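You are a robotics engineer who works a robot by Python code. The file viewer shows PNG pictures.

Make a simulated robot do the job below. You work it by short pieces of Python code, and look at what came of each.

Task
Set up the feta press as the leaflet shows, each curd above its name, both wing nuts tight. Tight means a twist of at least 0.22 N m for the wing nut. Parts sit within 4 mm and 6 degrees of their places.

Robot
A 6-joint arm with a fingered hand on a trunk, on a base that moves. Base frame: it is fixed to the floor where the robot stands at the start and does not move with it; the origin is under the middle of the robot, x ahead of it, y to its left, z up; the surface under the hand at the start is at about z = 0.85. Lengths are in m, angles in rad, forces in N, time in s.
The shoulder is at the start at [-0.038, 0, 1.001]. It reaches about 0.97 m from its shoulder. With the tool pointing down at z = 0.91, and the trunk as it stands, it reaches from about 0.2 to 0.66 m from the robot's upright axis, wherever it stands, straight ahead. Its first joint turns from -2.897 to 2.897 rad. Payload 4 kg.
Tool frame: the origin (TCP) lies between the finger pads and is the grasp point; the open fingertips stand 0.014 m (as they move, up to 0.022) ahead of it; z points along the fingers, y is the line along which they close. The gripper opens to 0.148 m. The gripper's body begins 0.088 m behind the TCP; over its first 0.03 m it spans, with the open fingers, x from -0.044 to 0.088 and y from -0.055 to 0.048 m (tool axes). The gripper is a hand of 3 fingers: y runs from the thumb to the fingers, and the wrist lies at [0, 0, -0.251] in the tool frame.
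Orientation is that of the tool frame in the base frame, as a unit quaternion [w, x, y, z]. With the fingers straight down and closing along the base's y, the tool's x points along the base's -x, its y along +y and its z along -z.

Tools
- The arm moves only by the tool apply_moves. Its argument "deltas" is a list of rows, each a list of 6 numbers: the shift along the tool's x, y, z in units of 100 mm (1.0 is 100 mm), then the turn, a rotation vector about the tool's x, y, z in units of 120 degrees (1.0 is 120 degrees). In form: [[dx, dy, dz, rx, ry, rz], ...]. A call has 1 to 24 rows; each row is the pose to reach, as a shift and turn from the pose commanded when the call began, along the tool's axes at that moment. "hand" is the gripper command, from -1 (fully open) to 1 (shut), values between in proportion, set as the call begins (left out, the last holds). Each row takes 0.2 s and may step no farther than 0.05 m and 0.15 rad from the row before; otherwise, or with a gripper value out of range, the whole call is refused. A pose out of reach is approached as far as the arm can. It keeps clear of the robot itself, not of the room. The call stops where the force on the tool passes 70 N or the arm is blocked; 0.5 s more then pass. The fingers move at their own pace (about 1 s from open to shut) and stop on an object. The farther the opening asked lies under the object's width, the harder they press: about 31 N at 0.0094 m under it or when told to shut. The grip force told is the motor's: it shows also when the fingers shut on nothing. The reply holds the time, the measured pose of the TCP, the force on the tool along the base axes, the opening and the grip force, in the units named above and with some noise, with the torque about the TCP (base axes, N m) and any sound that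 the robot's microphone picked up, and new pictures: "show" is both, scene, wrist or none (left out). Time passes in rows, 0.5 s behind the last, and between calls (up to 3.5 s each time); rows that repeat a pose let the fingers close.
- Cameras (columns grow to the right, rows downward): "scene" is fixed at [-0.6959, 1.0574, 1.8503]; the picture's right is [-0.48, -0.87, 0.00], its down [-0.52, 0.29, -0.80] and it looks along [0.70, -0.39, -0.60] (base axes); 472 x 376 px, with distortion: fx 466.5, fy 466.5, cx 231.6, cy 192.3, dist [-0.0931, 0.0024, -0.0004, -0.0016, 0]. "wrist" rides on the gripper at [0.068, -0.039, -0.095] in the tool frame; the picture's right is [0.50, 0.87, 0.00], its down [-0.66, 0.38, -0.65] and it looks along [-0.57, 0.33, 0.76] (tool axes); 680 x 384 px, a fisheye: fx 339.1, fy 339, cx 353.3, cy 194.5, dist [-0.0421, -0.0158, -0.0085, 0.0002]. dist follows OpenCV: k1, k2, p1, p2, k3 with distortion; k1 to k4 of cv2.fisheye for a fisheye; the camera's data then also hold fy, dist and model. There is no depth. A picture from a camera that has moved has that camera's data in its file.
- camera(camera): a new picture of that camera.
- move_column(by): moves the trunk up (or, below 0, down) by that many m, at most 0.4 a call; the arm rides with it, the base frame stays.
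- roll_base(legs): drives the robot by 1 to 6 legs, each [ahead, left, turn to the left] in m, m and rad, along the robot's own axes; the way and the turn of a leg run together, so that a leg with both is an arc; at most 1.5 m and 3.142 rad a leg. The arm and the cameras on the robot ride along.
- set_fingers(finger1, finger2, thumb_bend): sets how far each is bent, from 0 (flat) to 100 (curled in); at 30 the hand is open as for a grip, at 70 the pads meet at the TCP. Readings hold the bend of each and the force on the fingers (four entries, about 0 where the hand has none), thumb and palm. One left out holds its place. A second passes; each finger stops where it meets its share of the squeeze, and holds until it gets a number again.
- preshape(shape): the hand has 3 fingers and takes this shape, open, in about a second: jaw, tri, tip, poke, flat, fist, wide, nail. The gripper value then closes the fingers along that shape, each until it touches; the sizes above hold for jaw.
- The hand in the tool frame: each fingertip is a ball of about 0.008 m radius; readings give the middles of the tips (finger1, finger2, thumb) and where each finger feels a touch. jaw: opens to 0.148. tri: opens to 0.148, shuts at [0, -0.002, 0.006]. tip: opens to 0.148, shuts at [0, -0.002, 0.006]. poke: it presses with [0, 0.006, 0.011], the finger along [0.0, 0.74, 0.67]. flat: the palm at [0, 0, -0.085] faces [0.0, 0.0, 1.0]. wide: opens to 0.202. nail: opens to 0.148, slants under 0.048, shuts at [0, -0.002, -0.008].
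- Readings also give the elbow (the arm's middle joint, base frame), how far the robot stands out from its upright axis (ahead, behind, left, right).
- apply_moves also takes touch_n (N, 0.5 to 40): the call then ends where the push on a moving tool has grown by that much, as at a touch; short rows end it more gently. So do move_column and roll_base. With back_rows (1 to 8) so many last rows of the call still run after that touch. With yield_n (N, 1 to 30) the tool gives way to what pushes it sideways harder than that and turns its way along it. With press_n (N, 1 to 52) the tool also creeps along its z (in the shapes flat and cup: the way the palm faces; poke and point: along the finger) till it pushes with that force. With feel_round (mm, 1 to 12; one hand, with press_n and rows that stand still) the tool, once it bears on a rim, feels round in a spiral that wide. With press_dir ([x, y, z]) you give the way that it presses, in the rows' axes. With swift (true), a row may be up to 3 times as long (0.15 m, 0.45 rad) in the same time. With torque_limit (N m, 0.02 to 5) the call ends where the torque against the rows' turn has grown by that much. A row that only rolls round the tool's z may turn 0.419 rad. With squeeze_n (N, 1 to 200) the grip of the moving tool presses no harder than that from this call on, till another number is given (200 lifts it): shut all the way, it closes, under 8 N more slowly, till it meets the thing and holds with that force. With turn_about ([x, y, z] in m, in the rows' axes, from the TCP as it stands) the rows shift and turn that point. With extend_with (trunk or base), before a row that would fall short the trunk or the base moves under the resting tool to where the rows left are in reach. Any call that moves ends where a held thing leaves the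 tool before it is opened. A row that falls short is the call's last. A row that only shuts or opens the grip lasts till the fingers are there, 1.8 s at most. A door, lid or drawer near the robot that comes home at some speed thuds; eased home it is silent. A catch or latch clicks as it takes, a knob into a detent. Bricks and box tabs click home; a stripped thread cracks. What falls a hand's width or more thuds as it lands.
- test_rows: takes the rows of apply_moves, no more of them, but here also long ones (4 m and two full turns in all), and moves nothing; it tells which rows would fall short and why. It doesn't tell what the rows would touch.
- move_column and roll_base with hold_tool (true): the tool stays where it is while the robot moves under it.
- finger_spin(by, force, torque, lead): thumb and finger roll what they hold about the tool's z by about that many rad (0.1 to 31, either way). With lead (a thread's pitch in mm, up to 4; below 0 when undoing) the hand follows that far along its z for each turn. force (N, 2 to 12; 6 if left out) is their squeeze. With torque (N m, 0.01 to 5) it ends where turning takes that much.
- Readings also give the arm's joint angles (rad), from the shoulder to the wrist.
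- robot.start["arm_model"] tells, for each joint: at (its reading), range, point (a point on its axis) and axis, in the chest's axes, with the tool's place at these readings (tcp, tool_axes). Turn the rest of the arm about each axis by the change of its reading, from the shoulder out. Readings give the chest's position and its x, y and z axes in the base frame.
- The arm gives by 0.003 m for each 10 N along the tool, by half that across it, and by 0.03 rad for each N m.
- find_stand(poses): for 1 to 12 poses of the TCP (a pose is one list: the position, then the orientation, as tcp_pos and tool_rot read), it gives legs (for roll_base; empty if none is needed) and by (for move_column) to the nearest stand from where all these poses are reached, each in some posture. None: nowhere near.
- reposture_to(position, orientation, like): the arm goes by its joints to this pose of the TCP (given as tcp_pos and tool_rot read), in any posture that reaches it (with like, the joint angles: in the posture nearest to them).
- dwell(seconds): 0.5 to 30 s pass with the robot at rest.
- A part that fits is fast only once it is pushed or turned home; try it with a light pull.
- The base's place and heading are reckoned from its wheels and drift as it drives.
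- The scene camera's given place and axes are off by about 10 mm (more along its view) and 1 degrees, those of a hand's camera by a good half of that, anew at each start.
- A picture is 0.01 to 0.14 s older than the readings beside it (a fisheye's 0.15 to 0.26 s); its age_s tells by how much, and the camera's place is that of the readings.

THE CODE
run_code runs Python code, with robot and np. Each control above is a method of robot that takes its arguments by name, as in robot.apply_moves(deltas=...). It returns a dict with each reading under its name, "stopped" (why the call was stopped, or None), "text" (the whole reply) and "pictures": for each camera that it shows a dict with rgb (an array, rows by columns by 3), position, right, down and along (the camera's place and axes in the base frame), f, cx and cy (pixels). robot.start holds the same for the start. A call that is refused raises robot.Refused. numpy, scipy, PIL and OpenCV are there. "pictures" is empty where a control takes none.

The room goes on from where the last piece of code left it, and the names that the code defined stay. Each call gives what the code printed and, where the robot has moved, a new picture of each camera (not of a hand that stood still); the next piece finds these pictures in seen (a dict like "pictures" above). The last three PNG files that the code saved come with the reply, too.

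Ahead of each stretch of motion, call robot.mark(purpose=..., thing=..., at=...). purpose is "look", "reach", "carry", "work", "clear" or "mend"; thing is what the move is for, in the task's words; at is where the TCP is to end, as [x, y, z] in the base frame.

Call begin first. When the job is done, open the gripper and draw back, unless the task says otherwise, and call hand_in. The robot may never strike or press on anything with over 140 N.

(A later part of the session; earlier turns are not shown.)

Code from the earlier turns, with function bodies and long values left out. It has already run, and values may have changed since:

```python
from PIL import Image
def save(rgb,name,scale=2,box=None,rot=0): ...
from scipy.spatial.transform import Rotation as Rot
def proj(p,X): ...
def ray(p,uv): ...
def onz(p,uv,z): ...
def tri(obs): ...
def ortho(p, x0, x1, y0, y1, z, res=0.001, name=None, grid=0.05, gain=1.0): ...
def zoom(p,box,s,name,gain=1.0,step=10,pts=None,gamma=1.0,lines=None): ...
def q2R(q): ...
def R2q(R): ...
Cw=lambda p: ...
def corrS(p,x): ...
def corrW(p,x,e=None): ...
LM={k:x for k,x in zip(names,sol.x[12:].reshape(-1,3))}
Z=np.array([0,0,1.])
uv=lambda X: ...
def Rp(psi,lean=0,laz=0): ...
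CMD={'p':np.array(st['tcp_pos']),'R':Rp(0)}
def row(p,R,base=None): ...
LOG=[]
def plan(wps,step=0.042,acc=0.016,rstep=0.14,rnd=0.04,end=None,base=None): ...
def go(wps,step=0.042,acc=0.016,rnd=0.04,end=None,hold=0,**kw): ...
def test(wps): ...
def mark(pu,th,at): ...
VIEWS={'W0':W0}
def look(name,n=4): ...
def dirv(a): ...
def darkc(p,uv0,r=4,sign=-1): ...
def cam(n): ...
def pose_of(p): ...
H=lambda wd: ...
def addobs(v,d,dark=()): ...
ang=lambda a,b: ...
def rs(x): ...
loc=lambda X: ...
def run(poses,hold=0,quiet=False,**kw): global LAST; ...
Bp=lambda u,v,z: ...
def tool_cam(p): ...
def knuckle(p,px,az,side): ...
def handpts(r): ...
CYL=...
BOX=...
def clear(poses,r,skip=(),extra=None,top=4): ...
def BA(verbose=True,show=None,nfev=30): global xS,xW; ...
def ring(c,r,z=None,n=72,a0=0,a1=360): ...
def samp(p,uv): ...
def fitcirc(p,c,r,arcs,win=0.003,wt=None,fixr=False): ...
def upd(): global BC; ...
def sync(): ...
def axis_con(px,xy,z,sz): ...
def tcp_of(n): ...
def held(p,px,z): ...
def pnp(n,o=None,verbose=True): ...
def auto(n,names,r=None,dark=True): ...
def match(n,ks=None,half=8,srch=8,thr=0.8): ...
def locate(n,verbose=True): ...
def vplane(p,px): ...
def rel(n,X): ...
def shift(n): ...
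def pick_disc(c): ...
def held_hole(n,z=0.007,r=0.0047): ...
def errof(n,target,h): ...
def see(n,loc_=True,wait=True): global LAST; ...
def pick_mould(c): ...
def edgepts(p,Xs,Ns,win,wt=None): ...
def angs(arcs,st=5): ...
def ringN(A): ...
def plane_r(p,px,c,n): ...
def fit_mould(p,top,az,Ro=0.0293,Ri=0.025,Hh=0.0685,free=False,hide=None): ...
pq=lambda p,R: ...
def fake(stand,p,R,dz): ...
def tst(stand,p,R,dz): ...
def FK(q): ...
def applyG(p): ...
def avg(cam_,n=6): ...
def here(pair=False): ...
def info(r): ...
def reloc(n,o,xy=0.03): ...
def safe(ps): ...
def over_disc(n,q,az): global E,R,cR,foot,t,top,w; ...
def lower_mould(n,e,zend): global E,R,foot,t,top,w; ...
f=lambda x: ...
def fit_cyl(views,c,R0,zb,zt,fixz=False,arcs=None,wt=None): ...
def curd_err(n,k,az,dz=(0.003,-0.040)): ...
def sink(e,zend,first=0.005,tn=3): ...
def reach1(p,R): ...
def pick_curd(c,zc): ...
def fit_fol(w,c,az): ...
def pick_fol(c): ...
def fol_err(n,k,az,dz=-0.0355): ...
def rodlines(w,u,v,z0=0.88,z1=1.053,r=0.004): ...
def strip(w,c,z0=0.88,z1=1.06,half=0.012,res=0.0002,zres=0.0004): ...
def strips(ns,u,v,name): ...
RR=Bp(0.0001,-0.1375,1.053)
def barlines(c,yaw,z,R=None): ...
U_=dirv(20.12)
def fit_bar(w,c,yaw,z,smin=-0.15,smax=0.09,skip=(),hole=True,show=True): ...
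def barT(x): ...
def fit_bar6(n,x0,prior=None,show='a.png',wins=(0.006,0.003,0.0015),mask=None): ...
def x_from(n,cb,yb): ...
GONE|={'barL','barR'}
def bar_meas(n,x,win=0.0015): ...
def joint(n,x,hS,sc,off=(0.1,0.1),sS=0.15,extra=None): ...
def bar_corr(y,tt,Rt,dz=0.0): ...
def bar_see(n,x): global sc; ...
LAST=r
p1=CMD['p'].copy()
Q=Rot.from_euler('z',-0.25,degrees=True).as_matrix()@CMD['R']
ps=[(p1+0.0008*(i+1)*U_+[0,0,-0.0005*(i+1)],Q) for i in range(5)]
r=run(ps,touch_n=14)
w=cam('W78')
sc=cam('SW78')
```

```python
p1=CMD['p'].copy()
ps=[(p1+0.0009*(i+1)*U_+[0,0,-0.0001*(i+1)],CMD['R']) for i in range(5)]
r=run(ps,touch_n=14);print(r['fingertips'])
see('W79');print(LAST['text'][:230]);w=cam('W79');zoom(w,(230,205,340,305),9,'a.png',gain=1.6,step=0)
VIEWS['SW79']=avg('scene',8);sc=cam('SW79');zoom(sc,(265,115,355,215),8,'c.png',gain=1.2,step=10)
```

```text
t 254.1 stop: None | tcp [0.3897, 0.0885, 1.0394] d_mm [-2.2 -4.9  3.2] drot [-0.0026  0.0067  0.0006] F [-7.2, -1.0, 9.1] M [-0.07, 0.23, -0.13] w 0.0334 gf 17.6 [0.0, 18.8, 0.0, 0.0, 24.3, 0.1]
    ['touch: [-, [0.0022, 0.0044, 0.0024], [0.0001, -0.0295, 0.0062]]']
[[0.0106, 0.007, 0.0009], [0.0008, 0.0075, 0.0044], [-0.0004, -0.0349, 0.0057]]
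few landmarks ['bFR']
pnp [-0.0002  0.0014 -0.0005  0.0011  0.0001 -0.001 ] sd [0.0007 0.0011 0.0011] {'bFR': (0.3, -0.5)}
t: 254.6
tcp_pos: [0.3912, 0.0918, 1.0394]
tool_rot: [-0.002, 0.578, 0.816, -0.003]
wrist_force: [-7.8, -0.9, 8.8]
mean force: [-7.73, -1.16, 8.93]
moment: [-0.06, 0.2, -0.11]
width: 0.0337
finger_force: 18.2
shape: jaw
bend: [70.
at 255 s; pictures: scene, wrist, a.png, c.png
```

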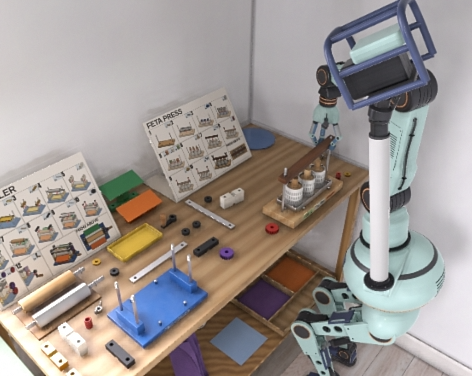

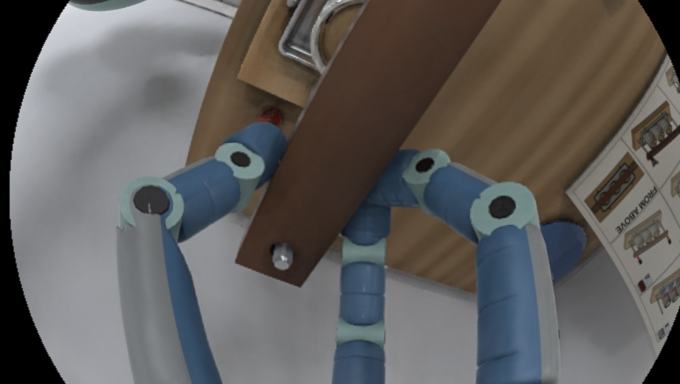

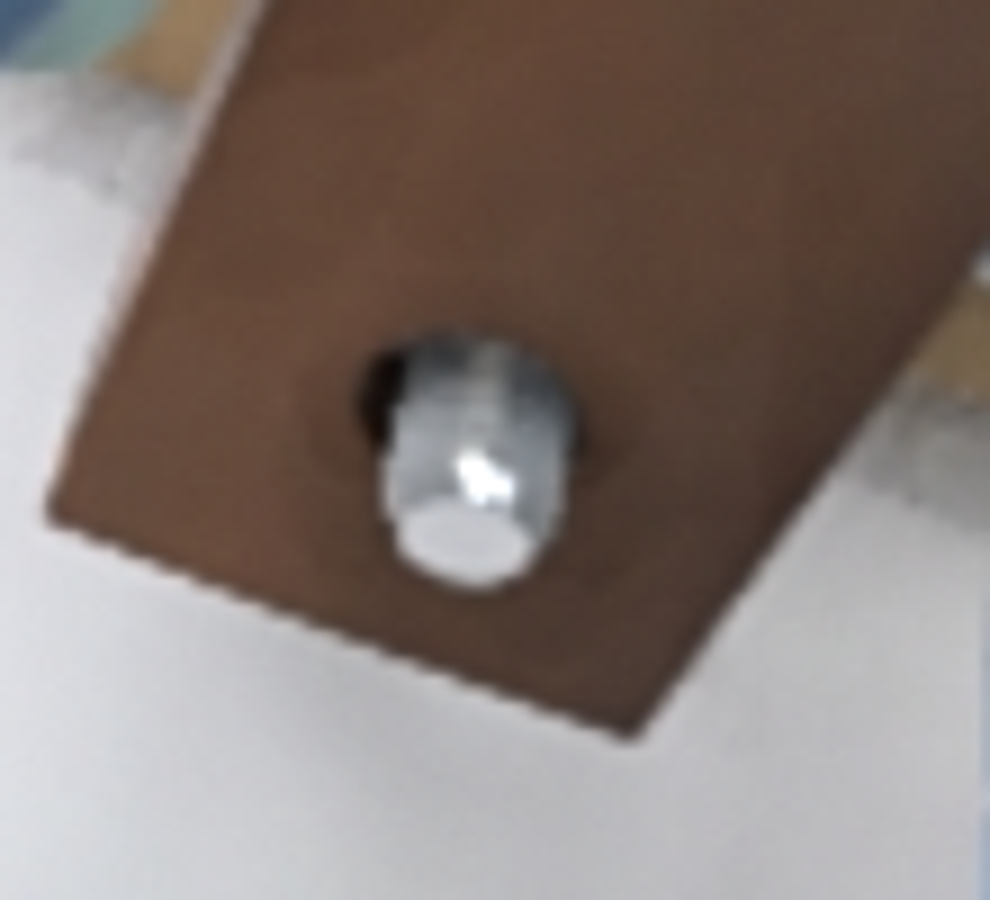

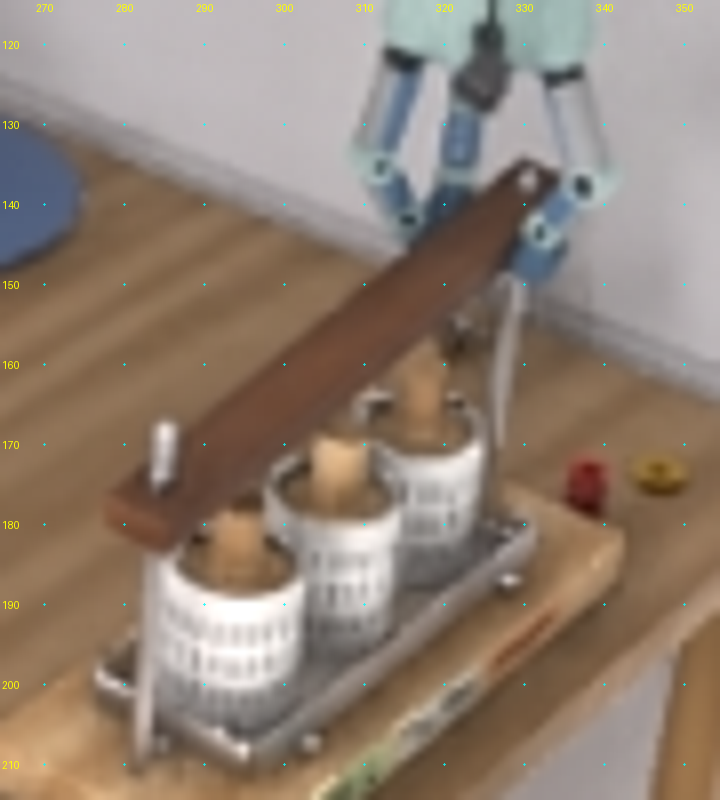

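```python
p1=CMD['p']-0.0075*U_+[0,0,0.0035]
t79=tcp_of('W79')[0];print(loc(t79),loc(p1))
tg=Bp(0.0,-0.138,1.071)
mark('mend','bar',tg)
run([(p1,CMD['R']),(p1+[0,0,0.002],CMD['R'])]+plan([(Bp(0.006,-0.112,1.074),Rp(-78))],step=0.02,acc=0.01,base=dict(p=p1+[0,0,0.002],R=CMD['R'])),hand=H(0.07))
ps=plan([(tg,Rp(-100))],step=0.03,acc=0.012)
if safe(ps):
    run(ps,hold=1,hand=H(0.013))
    see('W80');print(LAST['fingertips'],loc(tcp_of('W80')[0]));w=cam('W80')
    t,R=tcp_of('W80')
    zoom(w,(260,90,440,270),6,'a.png',gain=1.5,step=10,lines=rodlines(w,0.0001,-0.1375,z0=1.046))
```

```text
[ 0.0125 -0.1055  1.0379] [ 0.0087 -0.1037  1.0397]
t 256.1 stop: None | tcp [0.3861, 0.0779, 1.0733] d_mm [ 1.  -4.2 -0.7] drot [ 0.0028  0.0003 -0.0005] F [-0.6, -0.2, 0.8] M [-0.03, 0.0, 0.0] w 0.0709 gf 0.2 [0.0, 0.0, 0.0, 0.0, 0.0, 0.0]
t 257.8 stop: None | tcp [0.3901, 0.0517, 1.0717] d_mm [ 1.6 -3.9  0.7] drot [ 0.0056 -0.0005  0.004 ] F [0.0, 0.1, 0.0] M [0.02, 0.0, -0.02] w 0.0129 gf 0.0 [0.1, 0.0, 0.1, 0.0, 0.0, 0.1]
few landmarks ['bBR', 'bFR']
pnp [ 0.0005  0.0003  0.0003  0.0004 -0.0008 -0.0005] sd [0.0007 0.0007 0.001 ] {'bBR': (1.1, 0.2), 'bFR': (-0.4, -0.2)}
[[0.0129, 0.007, 0.0056], [-0.0136, 0.0063, 0.0069], [-0.0001, -0.0142, 0.006]] [ 0.0006 -0.1383  1.0704]
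at 258 s; pictures: scene, wrist, a.png
```

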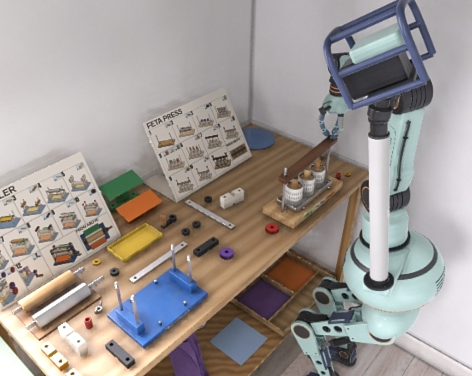

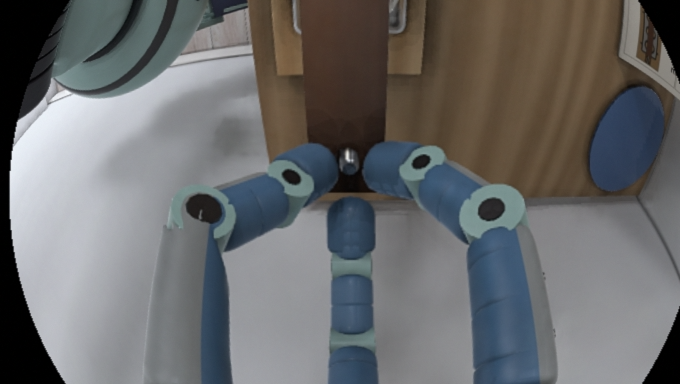

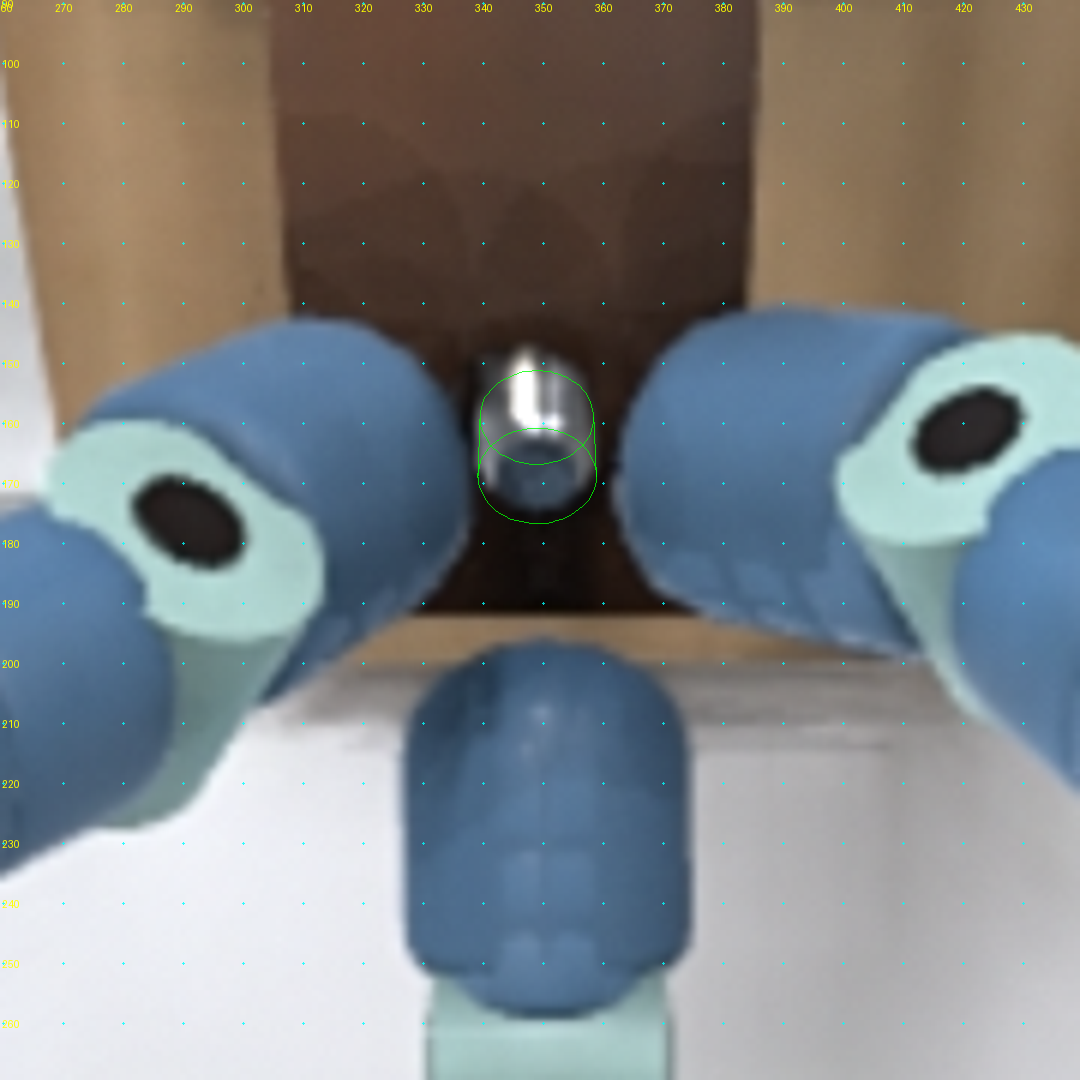

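```python
shift('W80')
p1=Bp(0.0001,-0.138,1.048)
mark('mend','bar',p1)
r=go([(np.r_[p1[:2],1.064],None),(p1,None)],step=0.003,acc=0.003,rnd=0.001,touch_n=22);print(r['fingertips'],CMD['p'])
see('W81');print(LAST['text'][:230])
VIEWS['SW81']=avg('scene',8);sc=cam('SW81');zoom(sc,(265,115,355,215),8,'c.png',gain=1.2,step=10)
```

```text
t 260.2 stop: None | tcp [0.3907, 0.0512, 1.0483] d_mm [ 2.2 -4.4  0.3] drot [ 0.0056 -0.0005  0.004 ] F [0.1, 0.1, -0.4] M [0.03, -0.01, -0.01] w 0.0127 gf 0.1 [0.0, 0.1, 0.0, 0.1, 0.1, 0.0]
[[0.0129, 0.007, 0.0056], [-0.0136, 0.0063, 0.0069], [-0.0001, -0.0142, 0.006]] [0.3885 0.0556 1.048 ]
few landmarks ['bBR', 'bFR']
pnp [-0.0002  0.0016  0.0001  0.001   0.     -0.0012] sd [0.0007 0.0009 0.001 ] {'bBR': (0.7, 0.2), 'bFR': (-0.7, -0.8)}
t: 260.7
tcp_pos: [0.3917, 0.0544, 1.0484]
tool_rot: [-0.002, 0.767, 0.642, 0.002]
wrist_force: [0.1, -0.1, -1.3]
mean force: [-0.26, -0.15, -0.14]
moment: [-0.01, 0.02, -0.01]
width: 0.0127
finger_force: 0.0
shape: jaw
bend: [66.
at 261 s; pictures: scene, wrist, c.png
```

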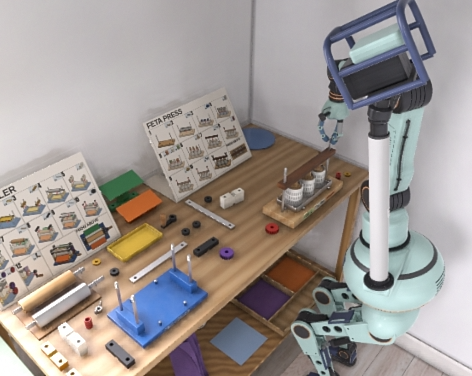

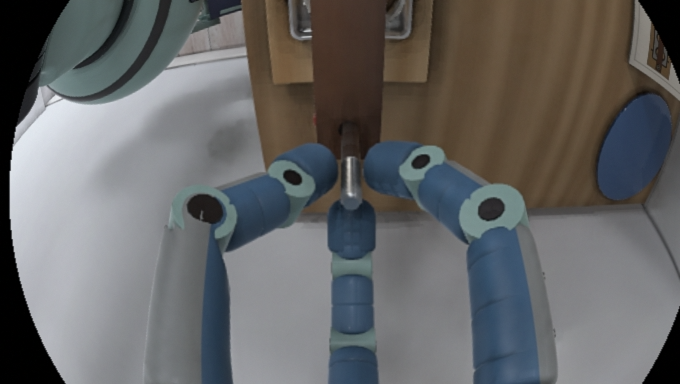

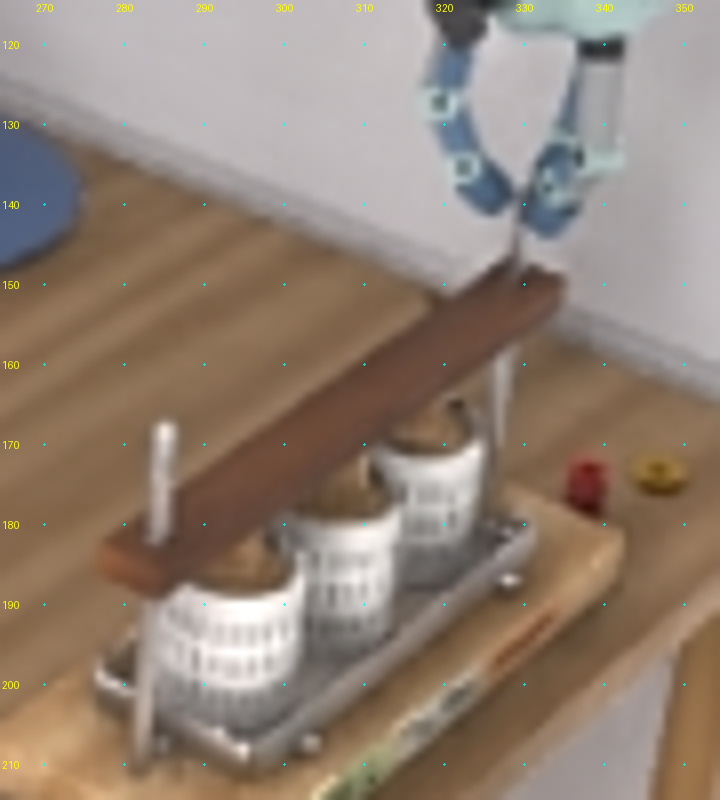

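```python
print(LOG[-1])
for z in (0.993,0.996,0.999):
    print(z,proj(sc,Bp(0.0003,0.1379,z)),proj(sc,Bp(0,-0.1375,z)),proj(cam('W81'),Bp(0,-0.1375,z)))
zb=0.996
zoom(sc,(265,135,345,215),12,'a.png',gain=1.3,step=0,lines=[proj(sc,L) for L in barlines(Bp(0,0,0),0,zb)])
w=cam('W81');zoom(w,(270,0,430,200),5,'b.png',gain=1.6,step=0,lines=[proj(w,L) for L in barlines(Bp(0,0,0),0,zb)])
w=cam('W23b');print(loc(w['position']));zoom(w,(0,0,680,384),2,'c.png',gain=1.3,step=0)
```

```text
t: 260.2
tcp_pos: [0.3919, 0.0544, 1.0483]
tool_rot: [-0.002, 0.767, 0.642, 0.002]
wrist_force: [0.1, 0.1, -0.4]
moment: [0.03, -0.01, -0.01]
width: 0.0127
finger_force: 0.1
shape: jaw
bend: [66.0, 67.0, 67.0]
finger forces: [0.0, 0.1, 0.0, 0.1, 0.1, 0.0]
fingertips: [[0.0129, 0.007, 0.0056], [-0.0136, 0.0063, 0.0069], [-0.0001, -0.0142, 0.006]]
joint angles: [0.684, -0.368, 0.0, 2.107, 0.136, 1.253, -0.051]
elbow: [0.0569, 0.1249, 1.3709]
joints allow a turn about the tool's z of: [2.967, -2.967]
trunk travel left (down, up): [-0.15, 0.167]
robot x, y, heading: [0.123, 0.0847, 0.491]
stands out: [0.275, 0.316, 0.329, 0.26]
chest position: [0.0642, 0.0555, 1.0074]
chest axes: [[0.8646, 0.4626, -0.1961], [-0.4717, 0.8817, 0.0], [0.1729, 0.0925, 0.9806]]
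0.993 [[283.7673 183.0866]] [[328.6275 150.5022]] [[349.2222 122.9893]]
0.996 [[283.8352 182.3244]] [[328.7327 149.7864]] [[349.2404 125.857 ]]
0.999 [[283.9031 181.5605]] [[328.8381 149.069 ]] [[349.2594 128.8176]]
[-0.0272 -0.2422  0.9585]
at 261 s; pictures: a.png, b.png, c.png
```

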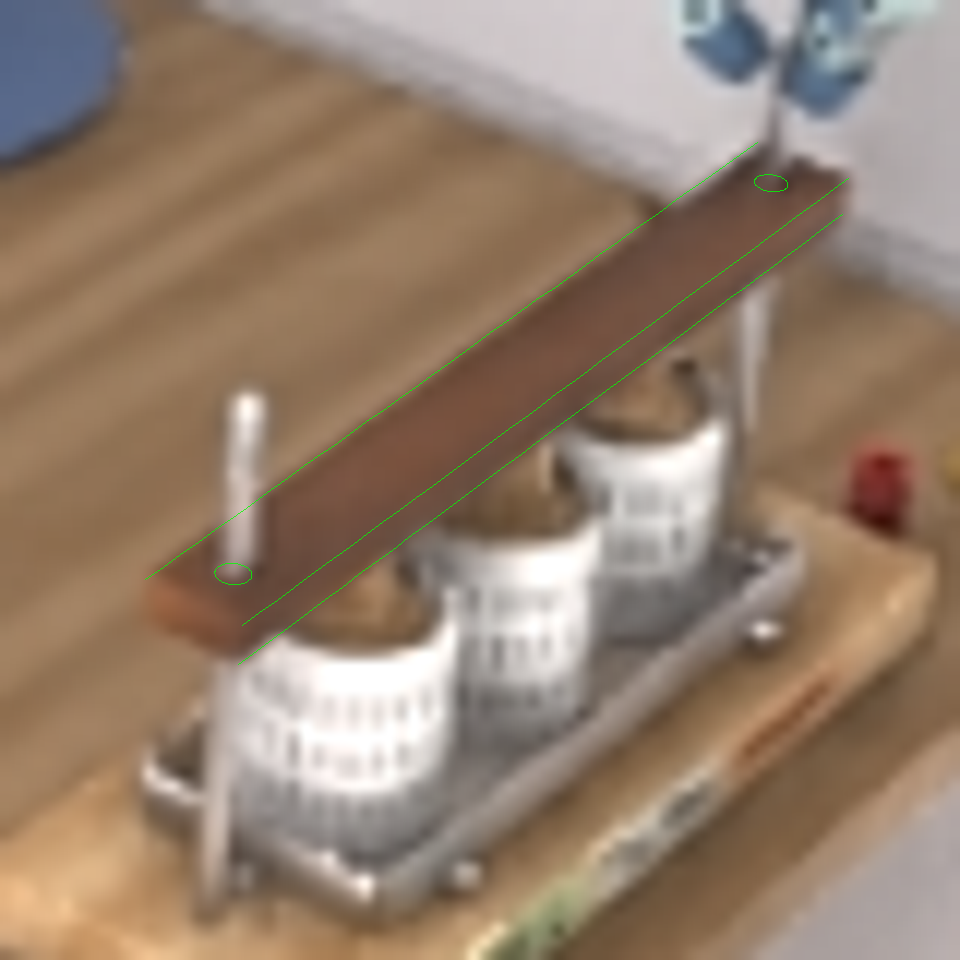

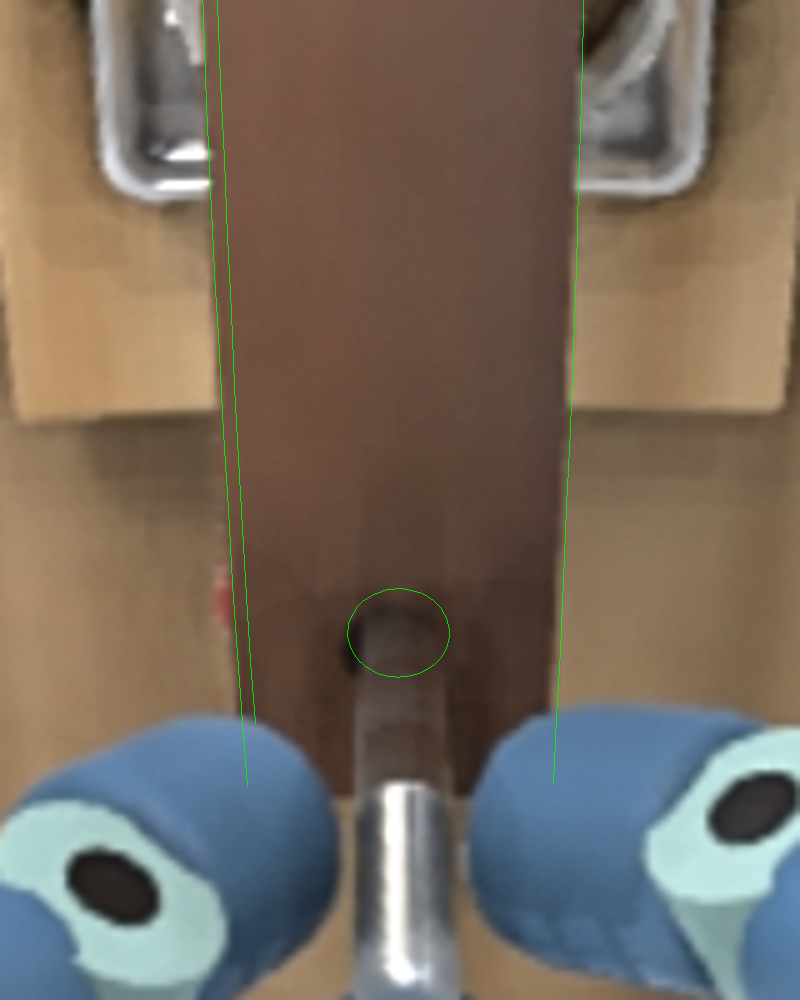

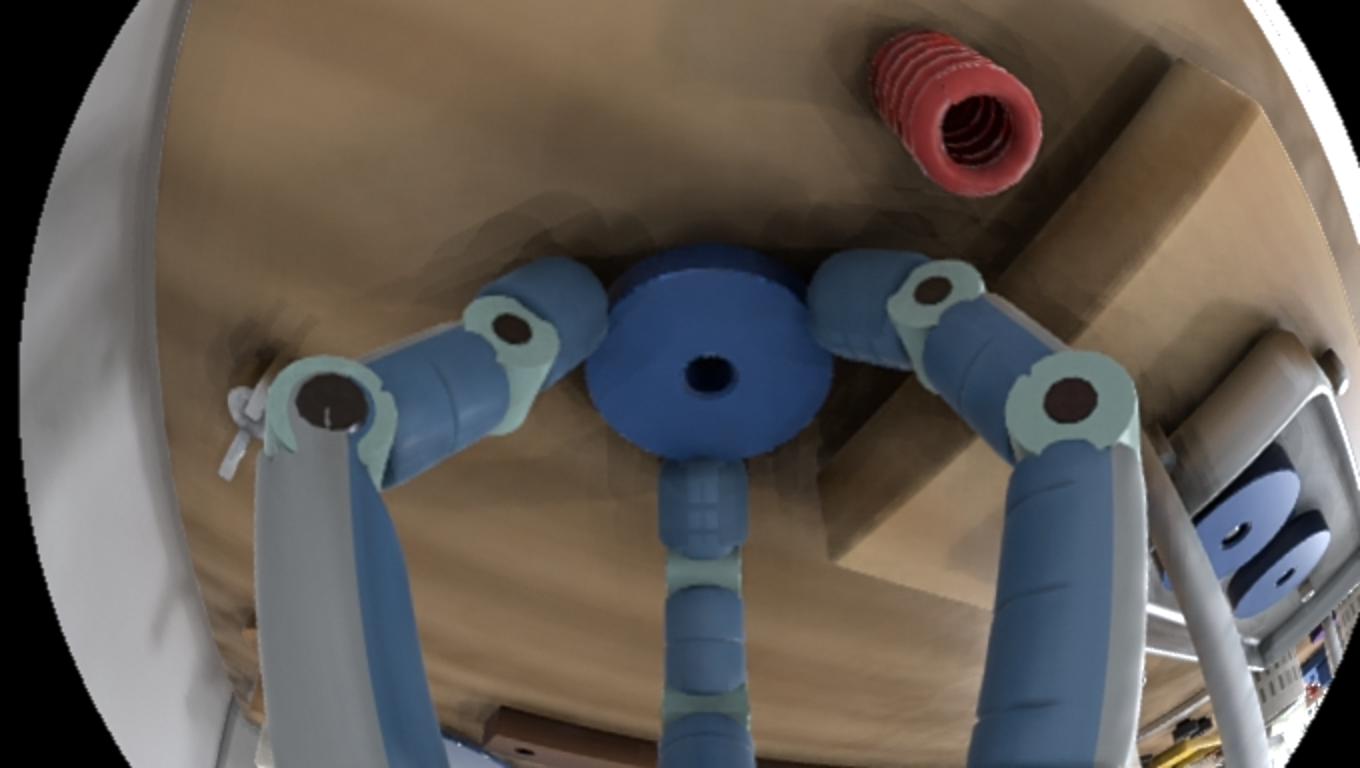

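```python
shift('W81')
BOX['bar']=(-0.017,0.017,-0.157,0.157,0.999)
for k in ('sL','sM','sR'): CYL.pop(k)
print(loc(LM['slvR']),loc(LM['washR']))
cS=LM['slvR'].copy()
RS=Rp(-8,7,95)
p0=CMD['p'].copy()
hov=np.r_[cS[:2],0.876]-0.036*RS[:,2]
ps=plan([(p0+[0,0,0.03],Rp(-92)),(Bp(-0.03,-0.215,1.07),Rp(-45,3,95)),(Bp(-0.028,-0.215,0.99),RS),(hov,None)],rnd=0.02)
c=clear(ps[2:],0.025,skip=('slvR',),top=6);print(safe(ps))
CMD0=dict(CMD);CMD['p'],CMD['R']=hov,RS
clear([(np.r_[cS[:2],0.876],RS)],0.025,skip=('slvR',),top=6);CMD.update(CMD0)
print([loc(p).round(3).tolist() for p,R in ps])
```

```text
[-0.0234 -0.1979  0.8758] [-0.0345 -0.2506  0.8534]
14 rows [('rodR', (0.007, 0)), ('bar', (0.015, 13)), ('board', (0.028, 13)), ('washR', (0.041, 13)), ('wall', (0.054, 10)), ('tray', (0.055, 13))]
True
1 rows [('board', (0.004, 0)), ('bar', (0.006, 0)), ('washR', (0.013, 0)), ('rodR', (0.024, 0)), ('tray', (0.04, 0)), ('mR', (0.062, 0))]
[[0.0, -0.139, 1.06], [-0.0, -0.141, 1.076], [-0.005, -0.152, 1.077], [-0.01, -0.164, 1.076], [-0.015, -0.176, 1.075], [-0.019, -0.188, 1.073], [-0.024, -0.201, 1.072], [-0.029, -0.212, 1.069], [-0.03, -0.215, 1.057], [-0.029, -0.215, 1.041], [-0.029, -0.215, 1.024], [-0.028, -0.215, 1.008], [-0.028, -0.215, 0.99], [-0.026, -0.209, 0.956], [-0.025, -0.205, 0.927], [-0.025, -0.202, 0.912]]
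at 261 s; pictures: scene, wrist
```

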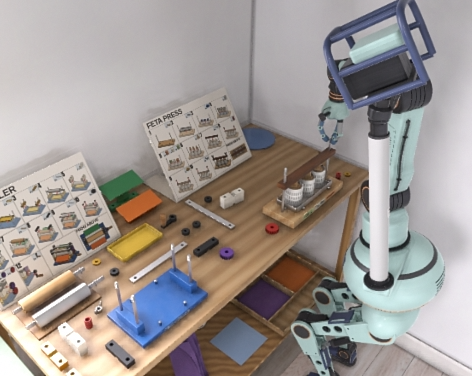

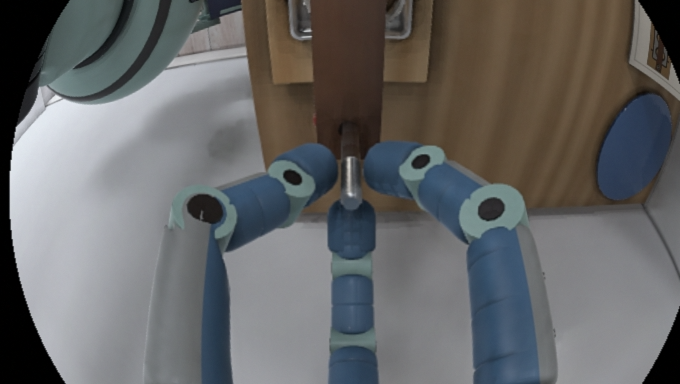

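```python
RS=Rp(-3,7.5,95)
hov=np.r_[cS[:2],0.877]-0.034*RS[:,2]
ps=plan([(p0+[0,0,0.034],Rp(-85)),(Bp(-0.03,-0.218,1.07),Rp(-48,3,95)),(Bp(-0.028,-0.215,0.975),RS),(hov,None)],rnd=0.02)
c=clear(ps[1:],0.025,skip=('slvR',),top=6)
if safe(ps):
    mark('reach','spring',np.r_[cS[:2],0.877])
    run(ps,hand=H(0.034))
    w=see('W82');t,R=tcp_of('W82');print(loc(t),t-CMD['p'])
    a=fitcirc(w,cS,0.010,[(207+80,207+280)],win=0.002,wt=[-1,1,1]);b=fitcirc(w,cS,0.0055,[(0,360)],win=0.002,wt=[1,0,0]);print(a,b,loc(a[0]),loc(b[0]))
    zoom(w,(280,70,420,210),7,'a.png',gain=1.5,step=0,lines=[proj(w,ring(a[0],a[1])),proj(w,ring(b[0],b[1])),proj(w,ring(a[0],a[1],0.85))])
```

```text
15 rows [('rodR', (0.011, 3)), ('bar', (0.015, 14)), ('board', (0.028, 14)), ('washR', (0.039, 14)), ('wall', (0.053, 11)), ('tray', (0.056, 14))]
t 264.3 stop: None | tcp [0.3892, -0.0162, 0.9103] d_mm [ 1.7 -3.1 -0.4] drot [-0.0019  0.0037 -0.0011] F [0.6, 0.1, 0.6] M [0.02, 0.04, -0.01] w 0.0327 gf 0.0 [0.0, 0.1, 0.1, 0.1, 0.1, 0.0]
pnp [-0.0009  0.0011 -0.0011  0.0005 -0.0004 -0.0013] sd [0.0003 0.0003 0.0004] {'washR': (0.3, -0.0), 'bBR': (-1.3, 0.7), 'pFR': (0.0, -0.3)}
[-0.0256 -0.2028  0.9098] [-0.0008 -0.0009 -0.0009]
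(array([ 0.3877, -0.008 ,  0.8758]), np.float64(0.00931068837276776), np.float64(8.188876509222873e-05)) (array([ 0.388 , -0.0077,  0.8758]), np.float64(0.005417118966850758), np.float64(0.00018598789905121182)) [-0.0226 -0.1975  0.8758] [-0.0222 -0.1973  0.8758]
at 265 s; pictures: scene, wrist, a.png
```

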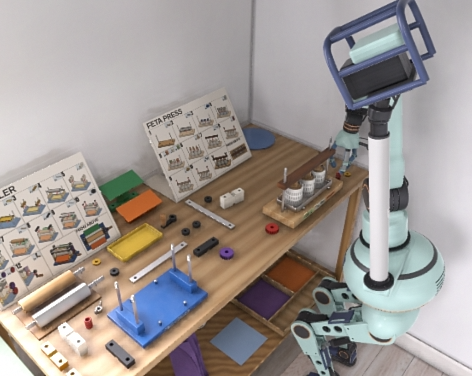

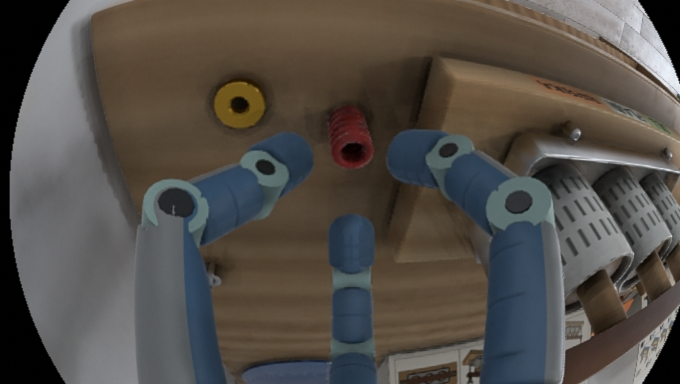

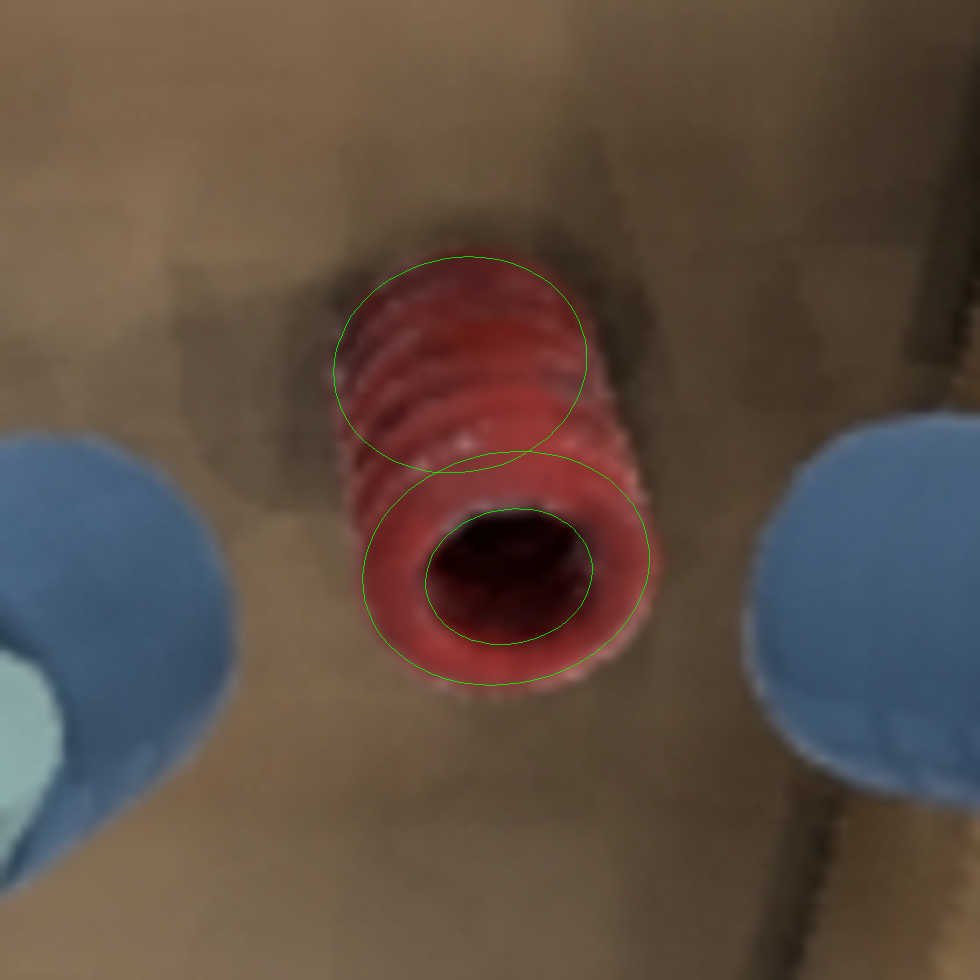

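```python
shift('W82')
cS=(a[0]+b[0])/2;cS[2]=0.869
g=cS-RS@np.array([-0.0002,0.001,0.006])
ps=plan([(g,None)],step=0.012,acc=0.008,end=0.005)
clear(ps,0.025,skip=('slvR',),top=3)
r=run(ps,touch_n=4)
if not r['stopped']:
    r=run([(CMD['p'],CMD['R'])],hold=5,hand=1,squeeze_n=8);print(r['fingertips'],r['bend'])
    w=see('W83',wait=False);print(loc(tcp_of('W83')[0]))
    zoom(w,(280,110,420,250),7,'a.png',gain=1.5,step=10)
```

```text
5 rows [('board', (0.006, 4)), ('bar', (0.007, 4)), ('washR', (0.011, 4))]
t 266.7 stop: None | tcp [0.3872, -0.0125, 0.8755] d_mm [-0.5 -2.9  0.7] drot [-0.002  -0.0002 -0.0014] F [-0.8, 0.6, -0.2] M [-0.03, 0.03, 0.03] w 0.0327 gf 0.1 [0.1, 0.0, 0.0, 0.0, 0.0, 0.0]
t 268.4 stop: None | tcp [0.387, -0.0124, 0.8756] d_mm [-0.7 -2.8  0.8] drot [-0.002  -0.0002 -0.0014] F [0.7, -0.1, 0.0] M [-0.05, -0.01, -0.02] w 0.0151 gf 5.8 [4.7, 5.2, 0.0, 0.1, 5.1, 0.0]
    ['mean force: [0.11, -0.16, 0.02]', 'touch: [[0.006, 0.0046, 0.0048], [-0.0105, 0.0047, 0.0049], [-0.0017, -0.0086, 0.0066]]']
[[0.0117, 0.0069, 0.0065], [-0.0154, 0.0092, 0.0066], [-0.0001, -0.015, 0.0064]] [67.0, 65.0, 66.0]
few landmarks ['washR', 'bBR']
pnp [ 0.0002  0.0019 -0.0004  0.0007  0.     -0.0046] sd [0.0005 0.0002 0.0006] {'washR': (0.2, -0.0), 'bBR': (-0.7, 0.3)}
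[-0.0229 -0.1986  0.8746]
at 268 s; pictures: scene, wrist, a.png
```

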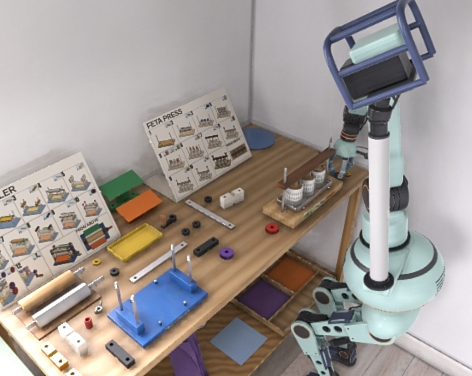

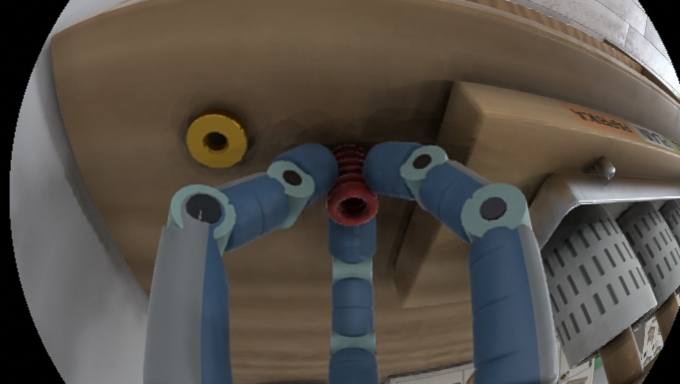

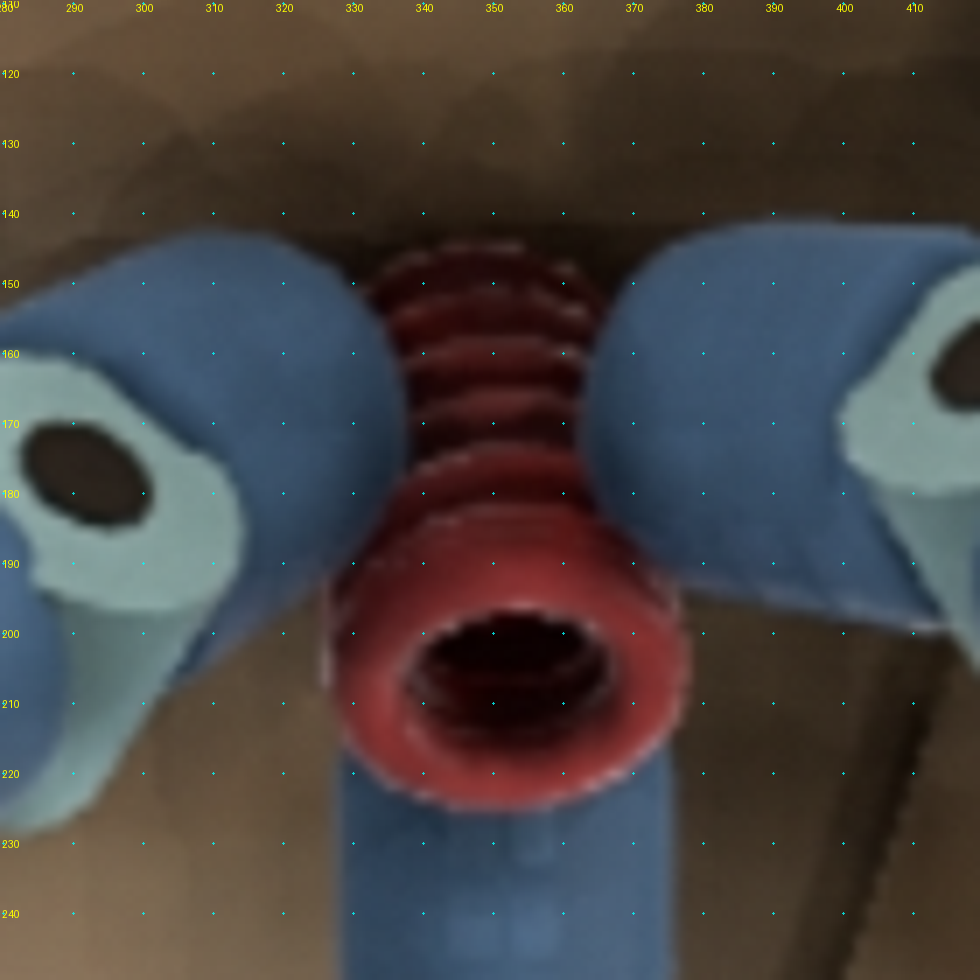

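```python
CYL.pop('slvR');GONE.add('slvR')
t83,R83=tcp_of('W83');w83=cam('W83')
top=fitcirc(w83,[cS[0],cS[1],0.8765],0.0095,[(207+80,207+280)],win=0.002,wt=[-1,1,1]);print(top,loc(top[0]))
hS_top=R83.T@(top[0]-t83);hS_bot=R83.T@(np.r_[top[0][:2],0.8505]-t83);print(hS_top,hS_bot)
shift('W83');p0=CMD['p'].copy()
tgt=RR+0.007*Z-RS@hS_bot
ps=plan([(p0-0.05*RS[:,2],None),(Bp(-0.024,-0.205,1.0),None),(Bp(-0.012,-0.175,1.092),None),(tgt+[0,0,0.003],None),(tgt,None)],rnd=0.02,end=0.008)
c=clear(ps,0.016,extra=np.array([np.r_[hS_bot-0.005*Z,0.007]]),top=4)
if safe(ps):
    mark('carry','spring',np.r_[tgt[:2],1.023])
    run(ps)
    w=see('W84');t,R=tcp_of('W84');print(loc(t),t-CMD['p'])
    L=[proj(w,ring(t+R@hS_top,0.0095)),proj(w,ring(t+R@hS_bot,0.0095))]+rodlines(w,0.0001,-0.1375,z0=0.998)
    zoom(w,(280,50,420,250),6,'a.png',gain=1.5,step=0,lines=L)
```

```text
(array([ 0.3904, -0.0074,  0.8765]), np.float64(0.008943789843785157), np.float64(0.00012192207041099735)) [-0.0199 -0.1978  0.8765]
[-0.0024  0.0022 -0.0017] [-0.0029 -0.0011  0.0241]
10 rows [('rodR', (0.004, 9)), ('bar', (0.007, 0)), ('board', (0.013, 0)), ('washR', (0.02, 0))]
t 270.9 stop: None | tcp [0.388, 0.0507, 1.0844] d_mm [ 2.2 -3.5  0.3] drot [0.0001 0.0016 0.0007] F [-0.3, -0.6, -0.8] M [-0.01, 0.01, 0.02] w 0.0162 gf 8.4 [6.4, 7.0, 0.0, 0.0, 7.0, 0.0]
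    ['touch: [[0.0072, 0.0041, 0.0051], [-0.0113, 0.0054, 0.0043], [-0.0013, -0.0085, 0.006]]']
pnp [-0.0002  0.0026 -0.0005  0.0016 -0.0002 -0.005 ] sd [0.0007 0.0007 0.0006] {'bBR': (1.4, 0.3), 'gR': (0.2, -0.3), 's1b': (0.1, -0.2), 's2a': (0.4, -0.2), 'n1': (-0.5, 0.4), 'n2': (-0.4, 0.4), 'crank': (-0.7, 0.3), 'nutR': (0.3, 0.1), 'bFL': (-0.0, -0.8), 'pFL': (0.0, -0.7)}
[-0.003  -0.1401  1.0843] [ 0.0005 -0.0016  0.0002]
at 271 s; pictures: scene, wrist, a.png
```

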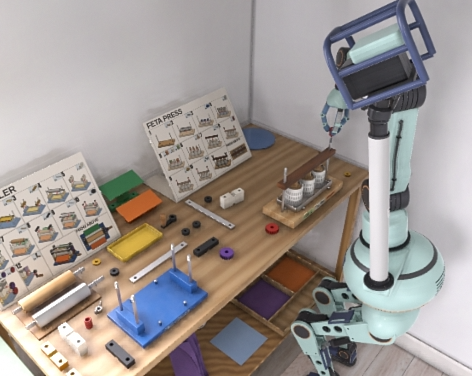

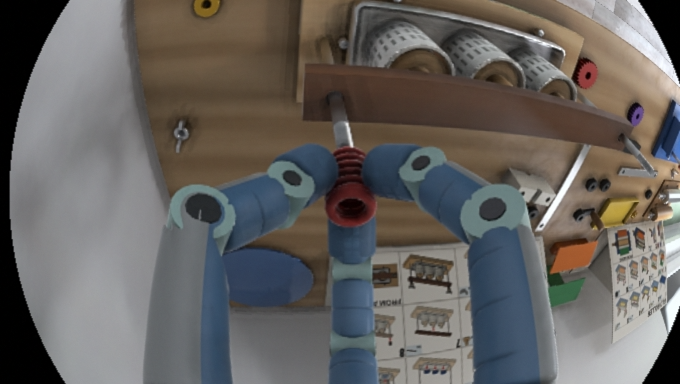

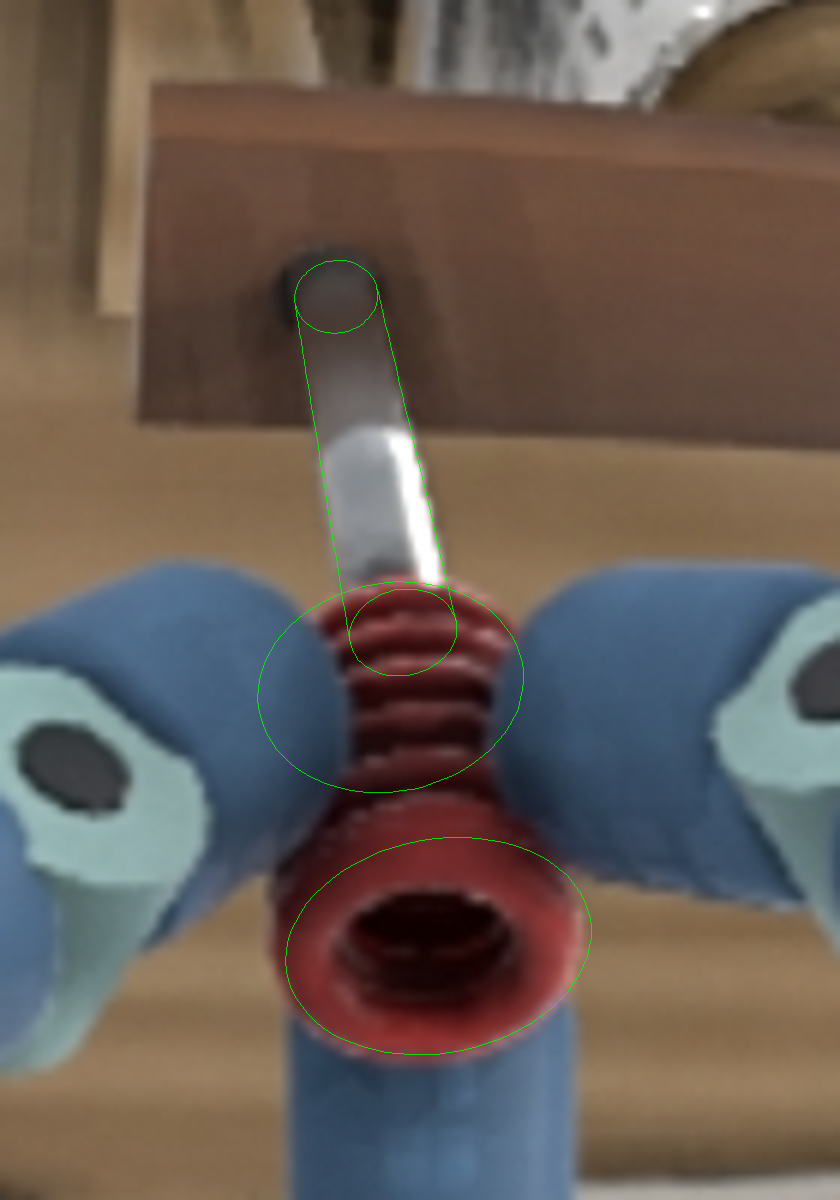

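```python
def spring_in_hand(n,zb=0.022,zt=-0.0005,Ro=0.0097,c0=(-0.0015,0.0008)):
    p=tool_cam(VIEWS[n])
    b=fitcirc(p,[c0[0],c0[1],zb],Ro,[(-30-50,-30+50)],win=0.002,wt=[-1,2,2],fixr=True)
    t=fitcirc(p,[c0[0],c0[1],zt],Ro,[(-30+85,-30+275)],win=0.002,wt=[-2,1,1])
    print('bottom',b,'top',t)
    zoom(p,(290,110,410,240),8,'a.png',gain=1.5,step=0,lines=[proj(p,ring(b[0],Ro)),proj(p,ring(t[0],t[1]))])
    return b[0],t[0]
sb,st=spring_in_hand('W84')
w=cam('W84');S,ss,zs,nn=strip(w,RR,z0=0.99,z1=1.06,zres=0.0002);Image.fromarray(np.clip(S*1.3,0,255).astype(np.uint8)).resize((363,1050)).save('b.png');print(nn)
```

```text
bottom (array([-0.0019, -0.    ,  0.022 ]), 0.0097, np.float64(0.00011627786764450455)) top (array([-0.0043,  0.0023, -0.0005]), np.float64(0.009225509544193732), np.float64(0.00015575189748081014))
[-0.5726  0.8198  0.    ]
at 271 s; pictures: a.png, b.png
```

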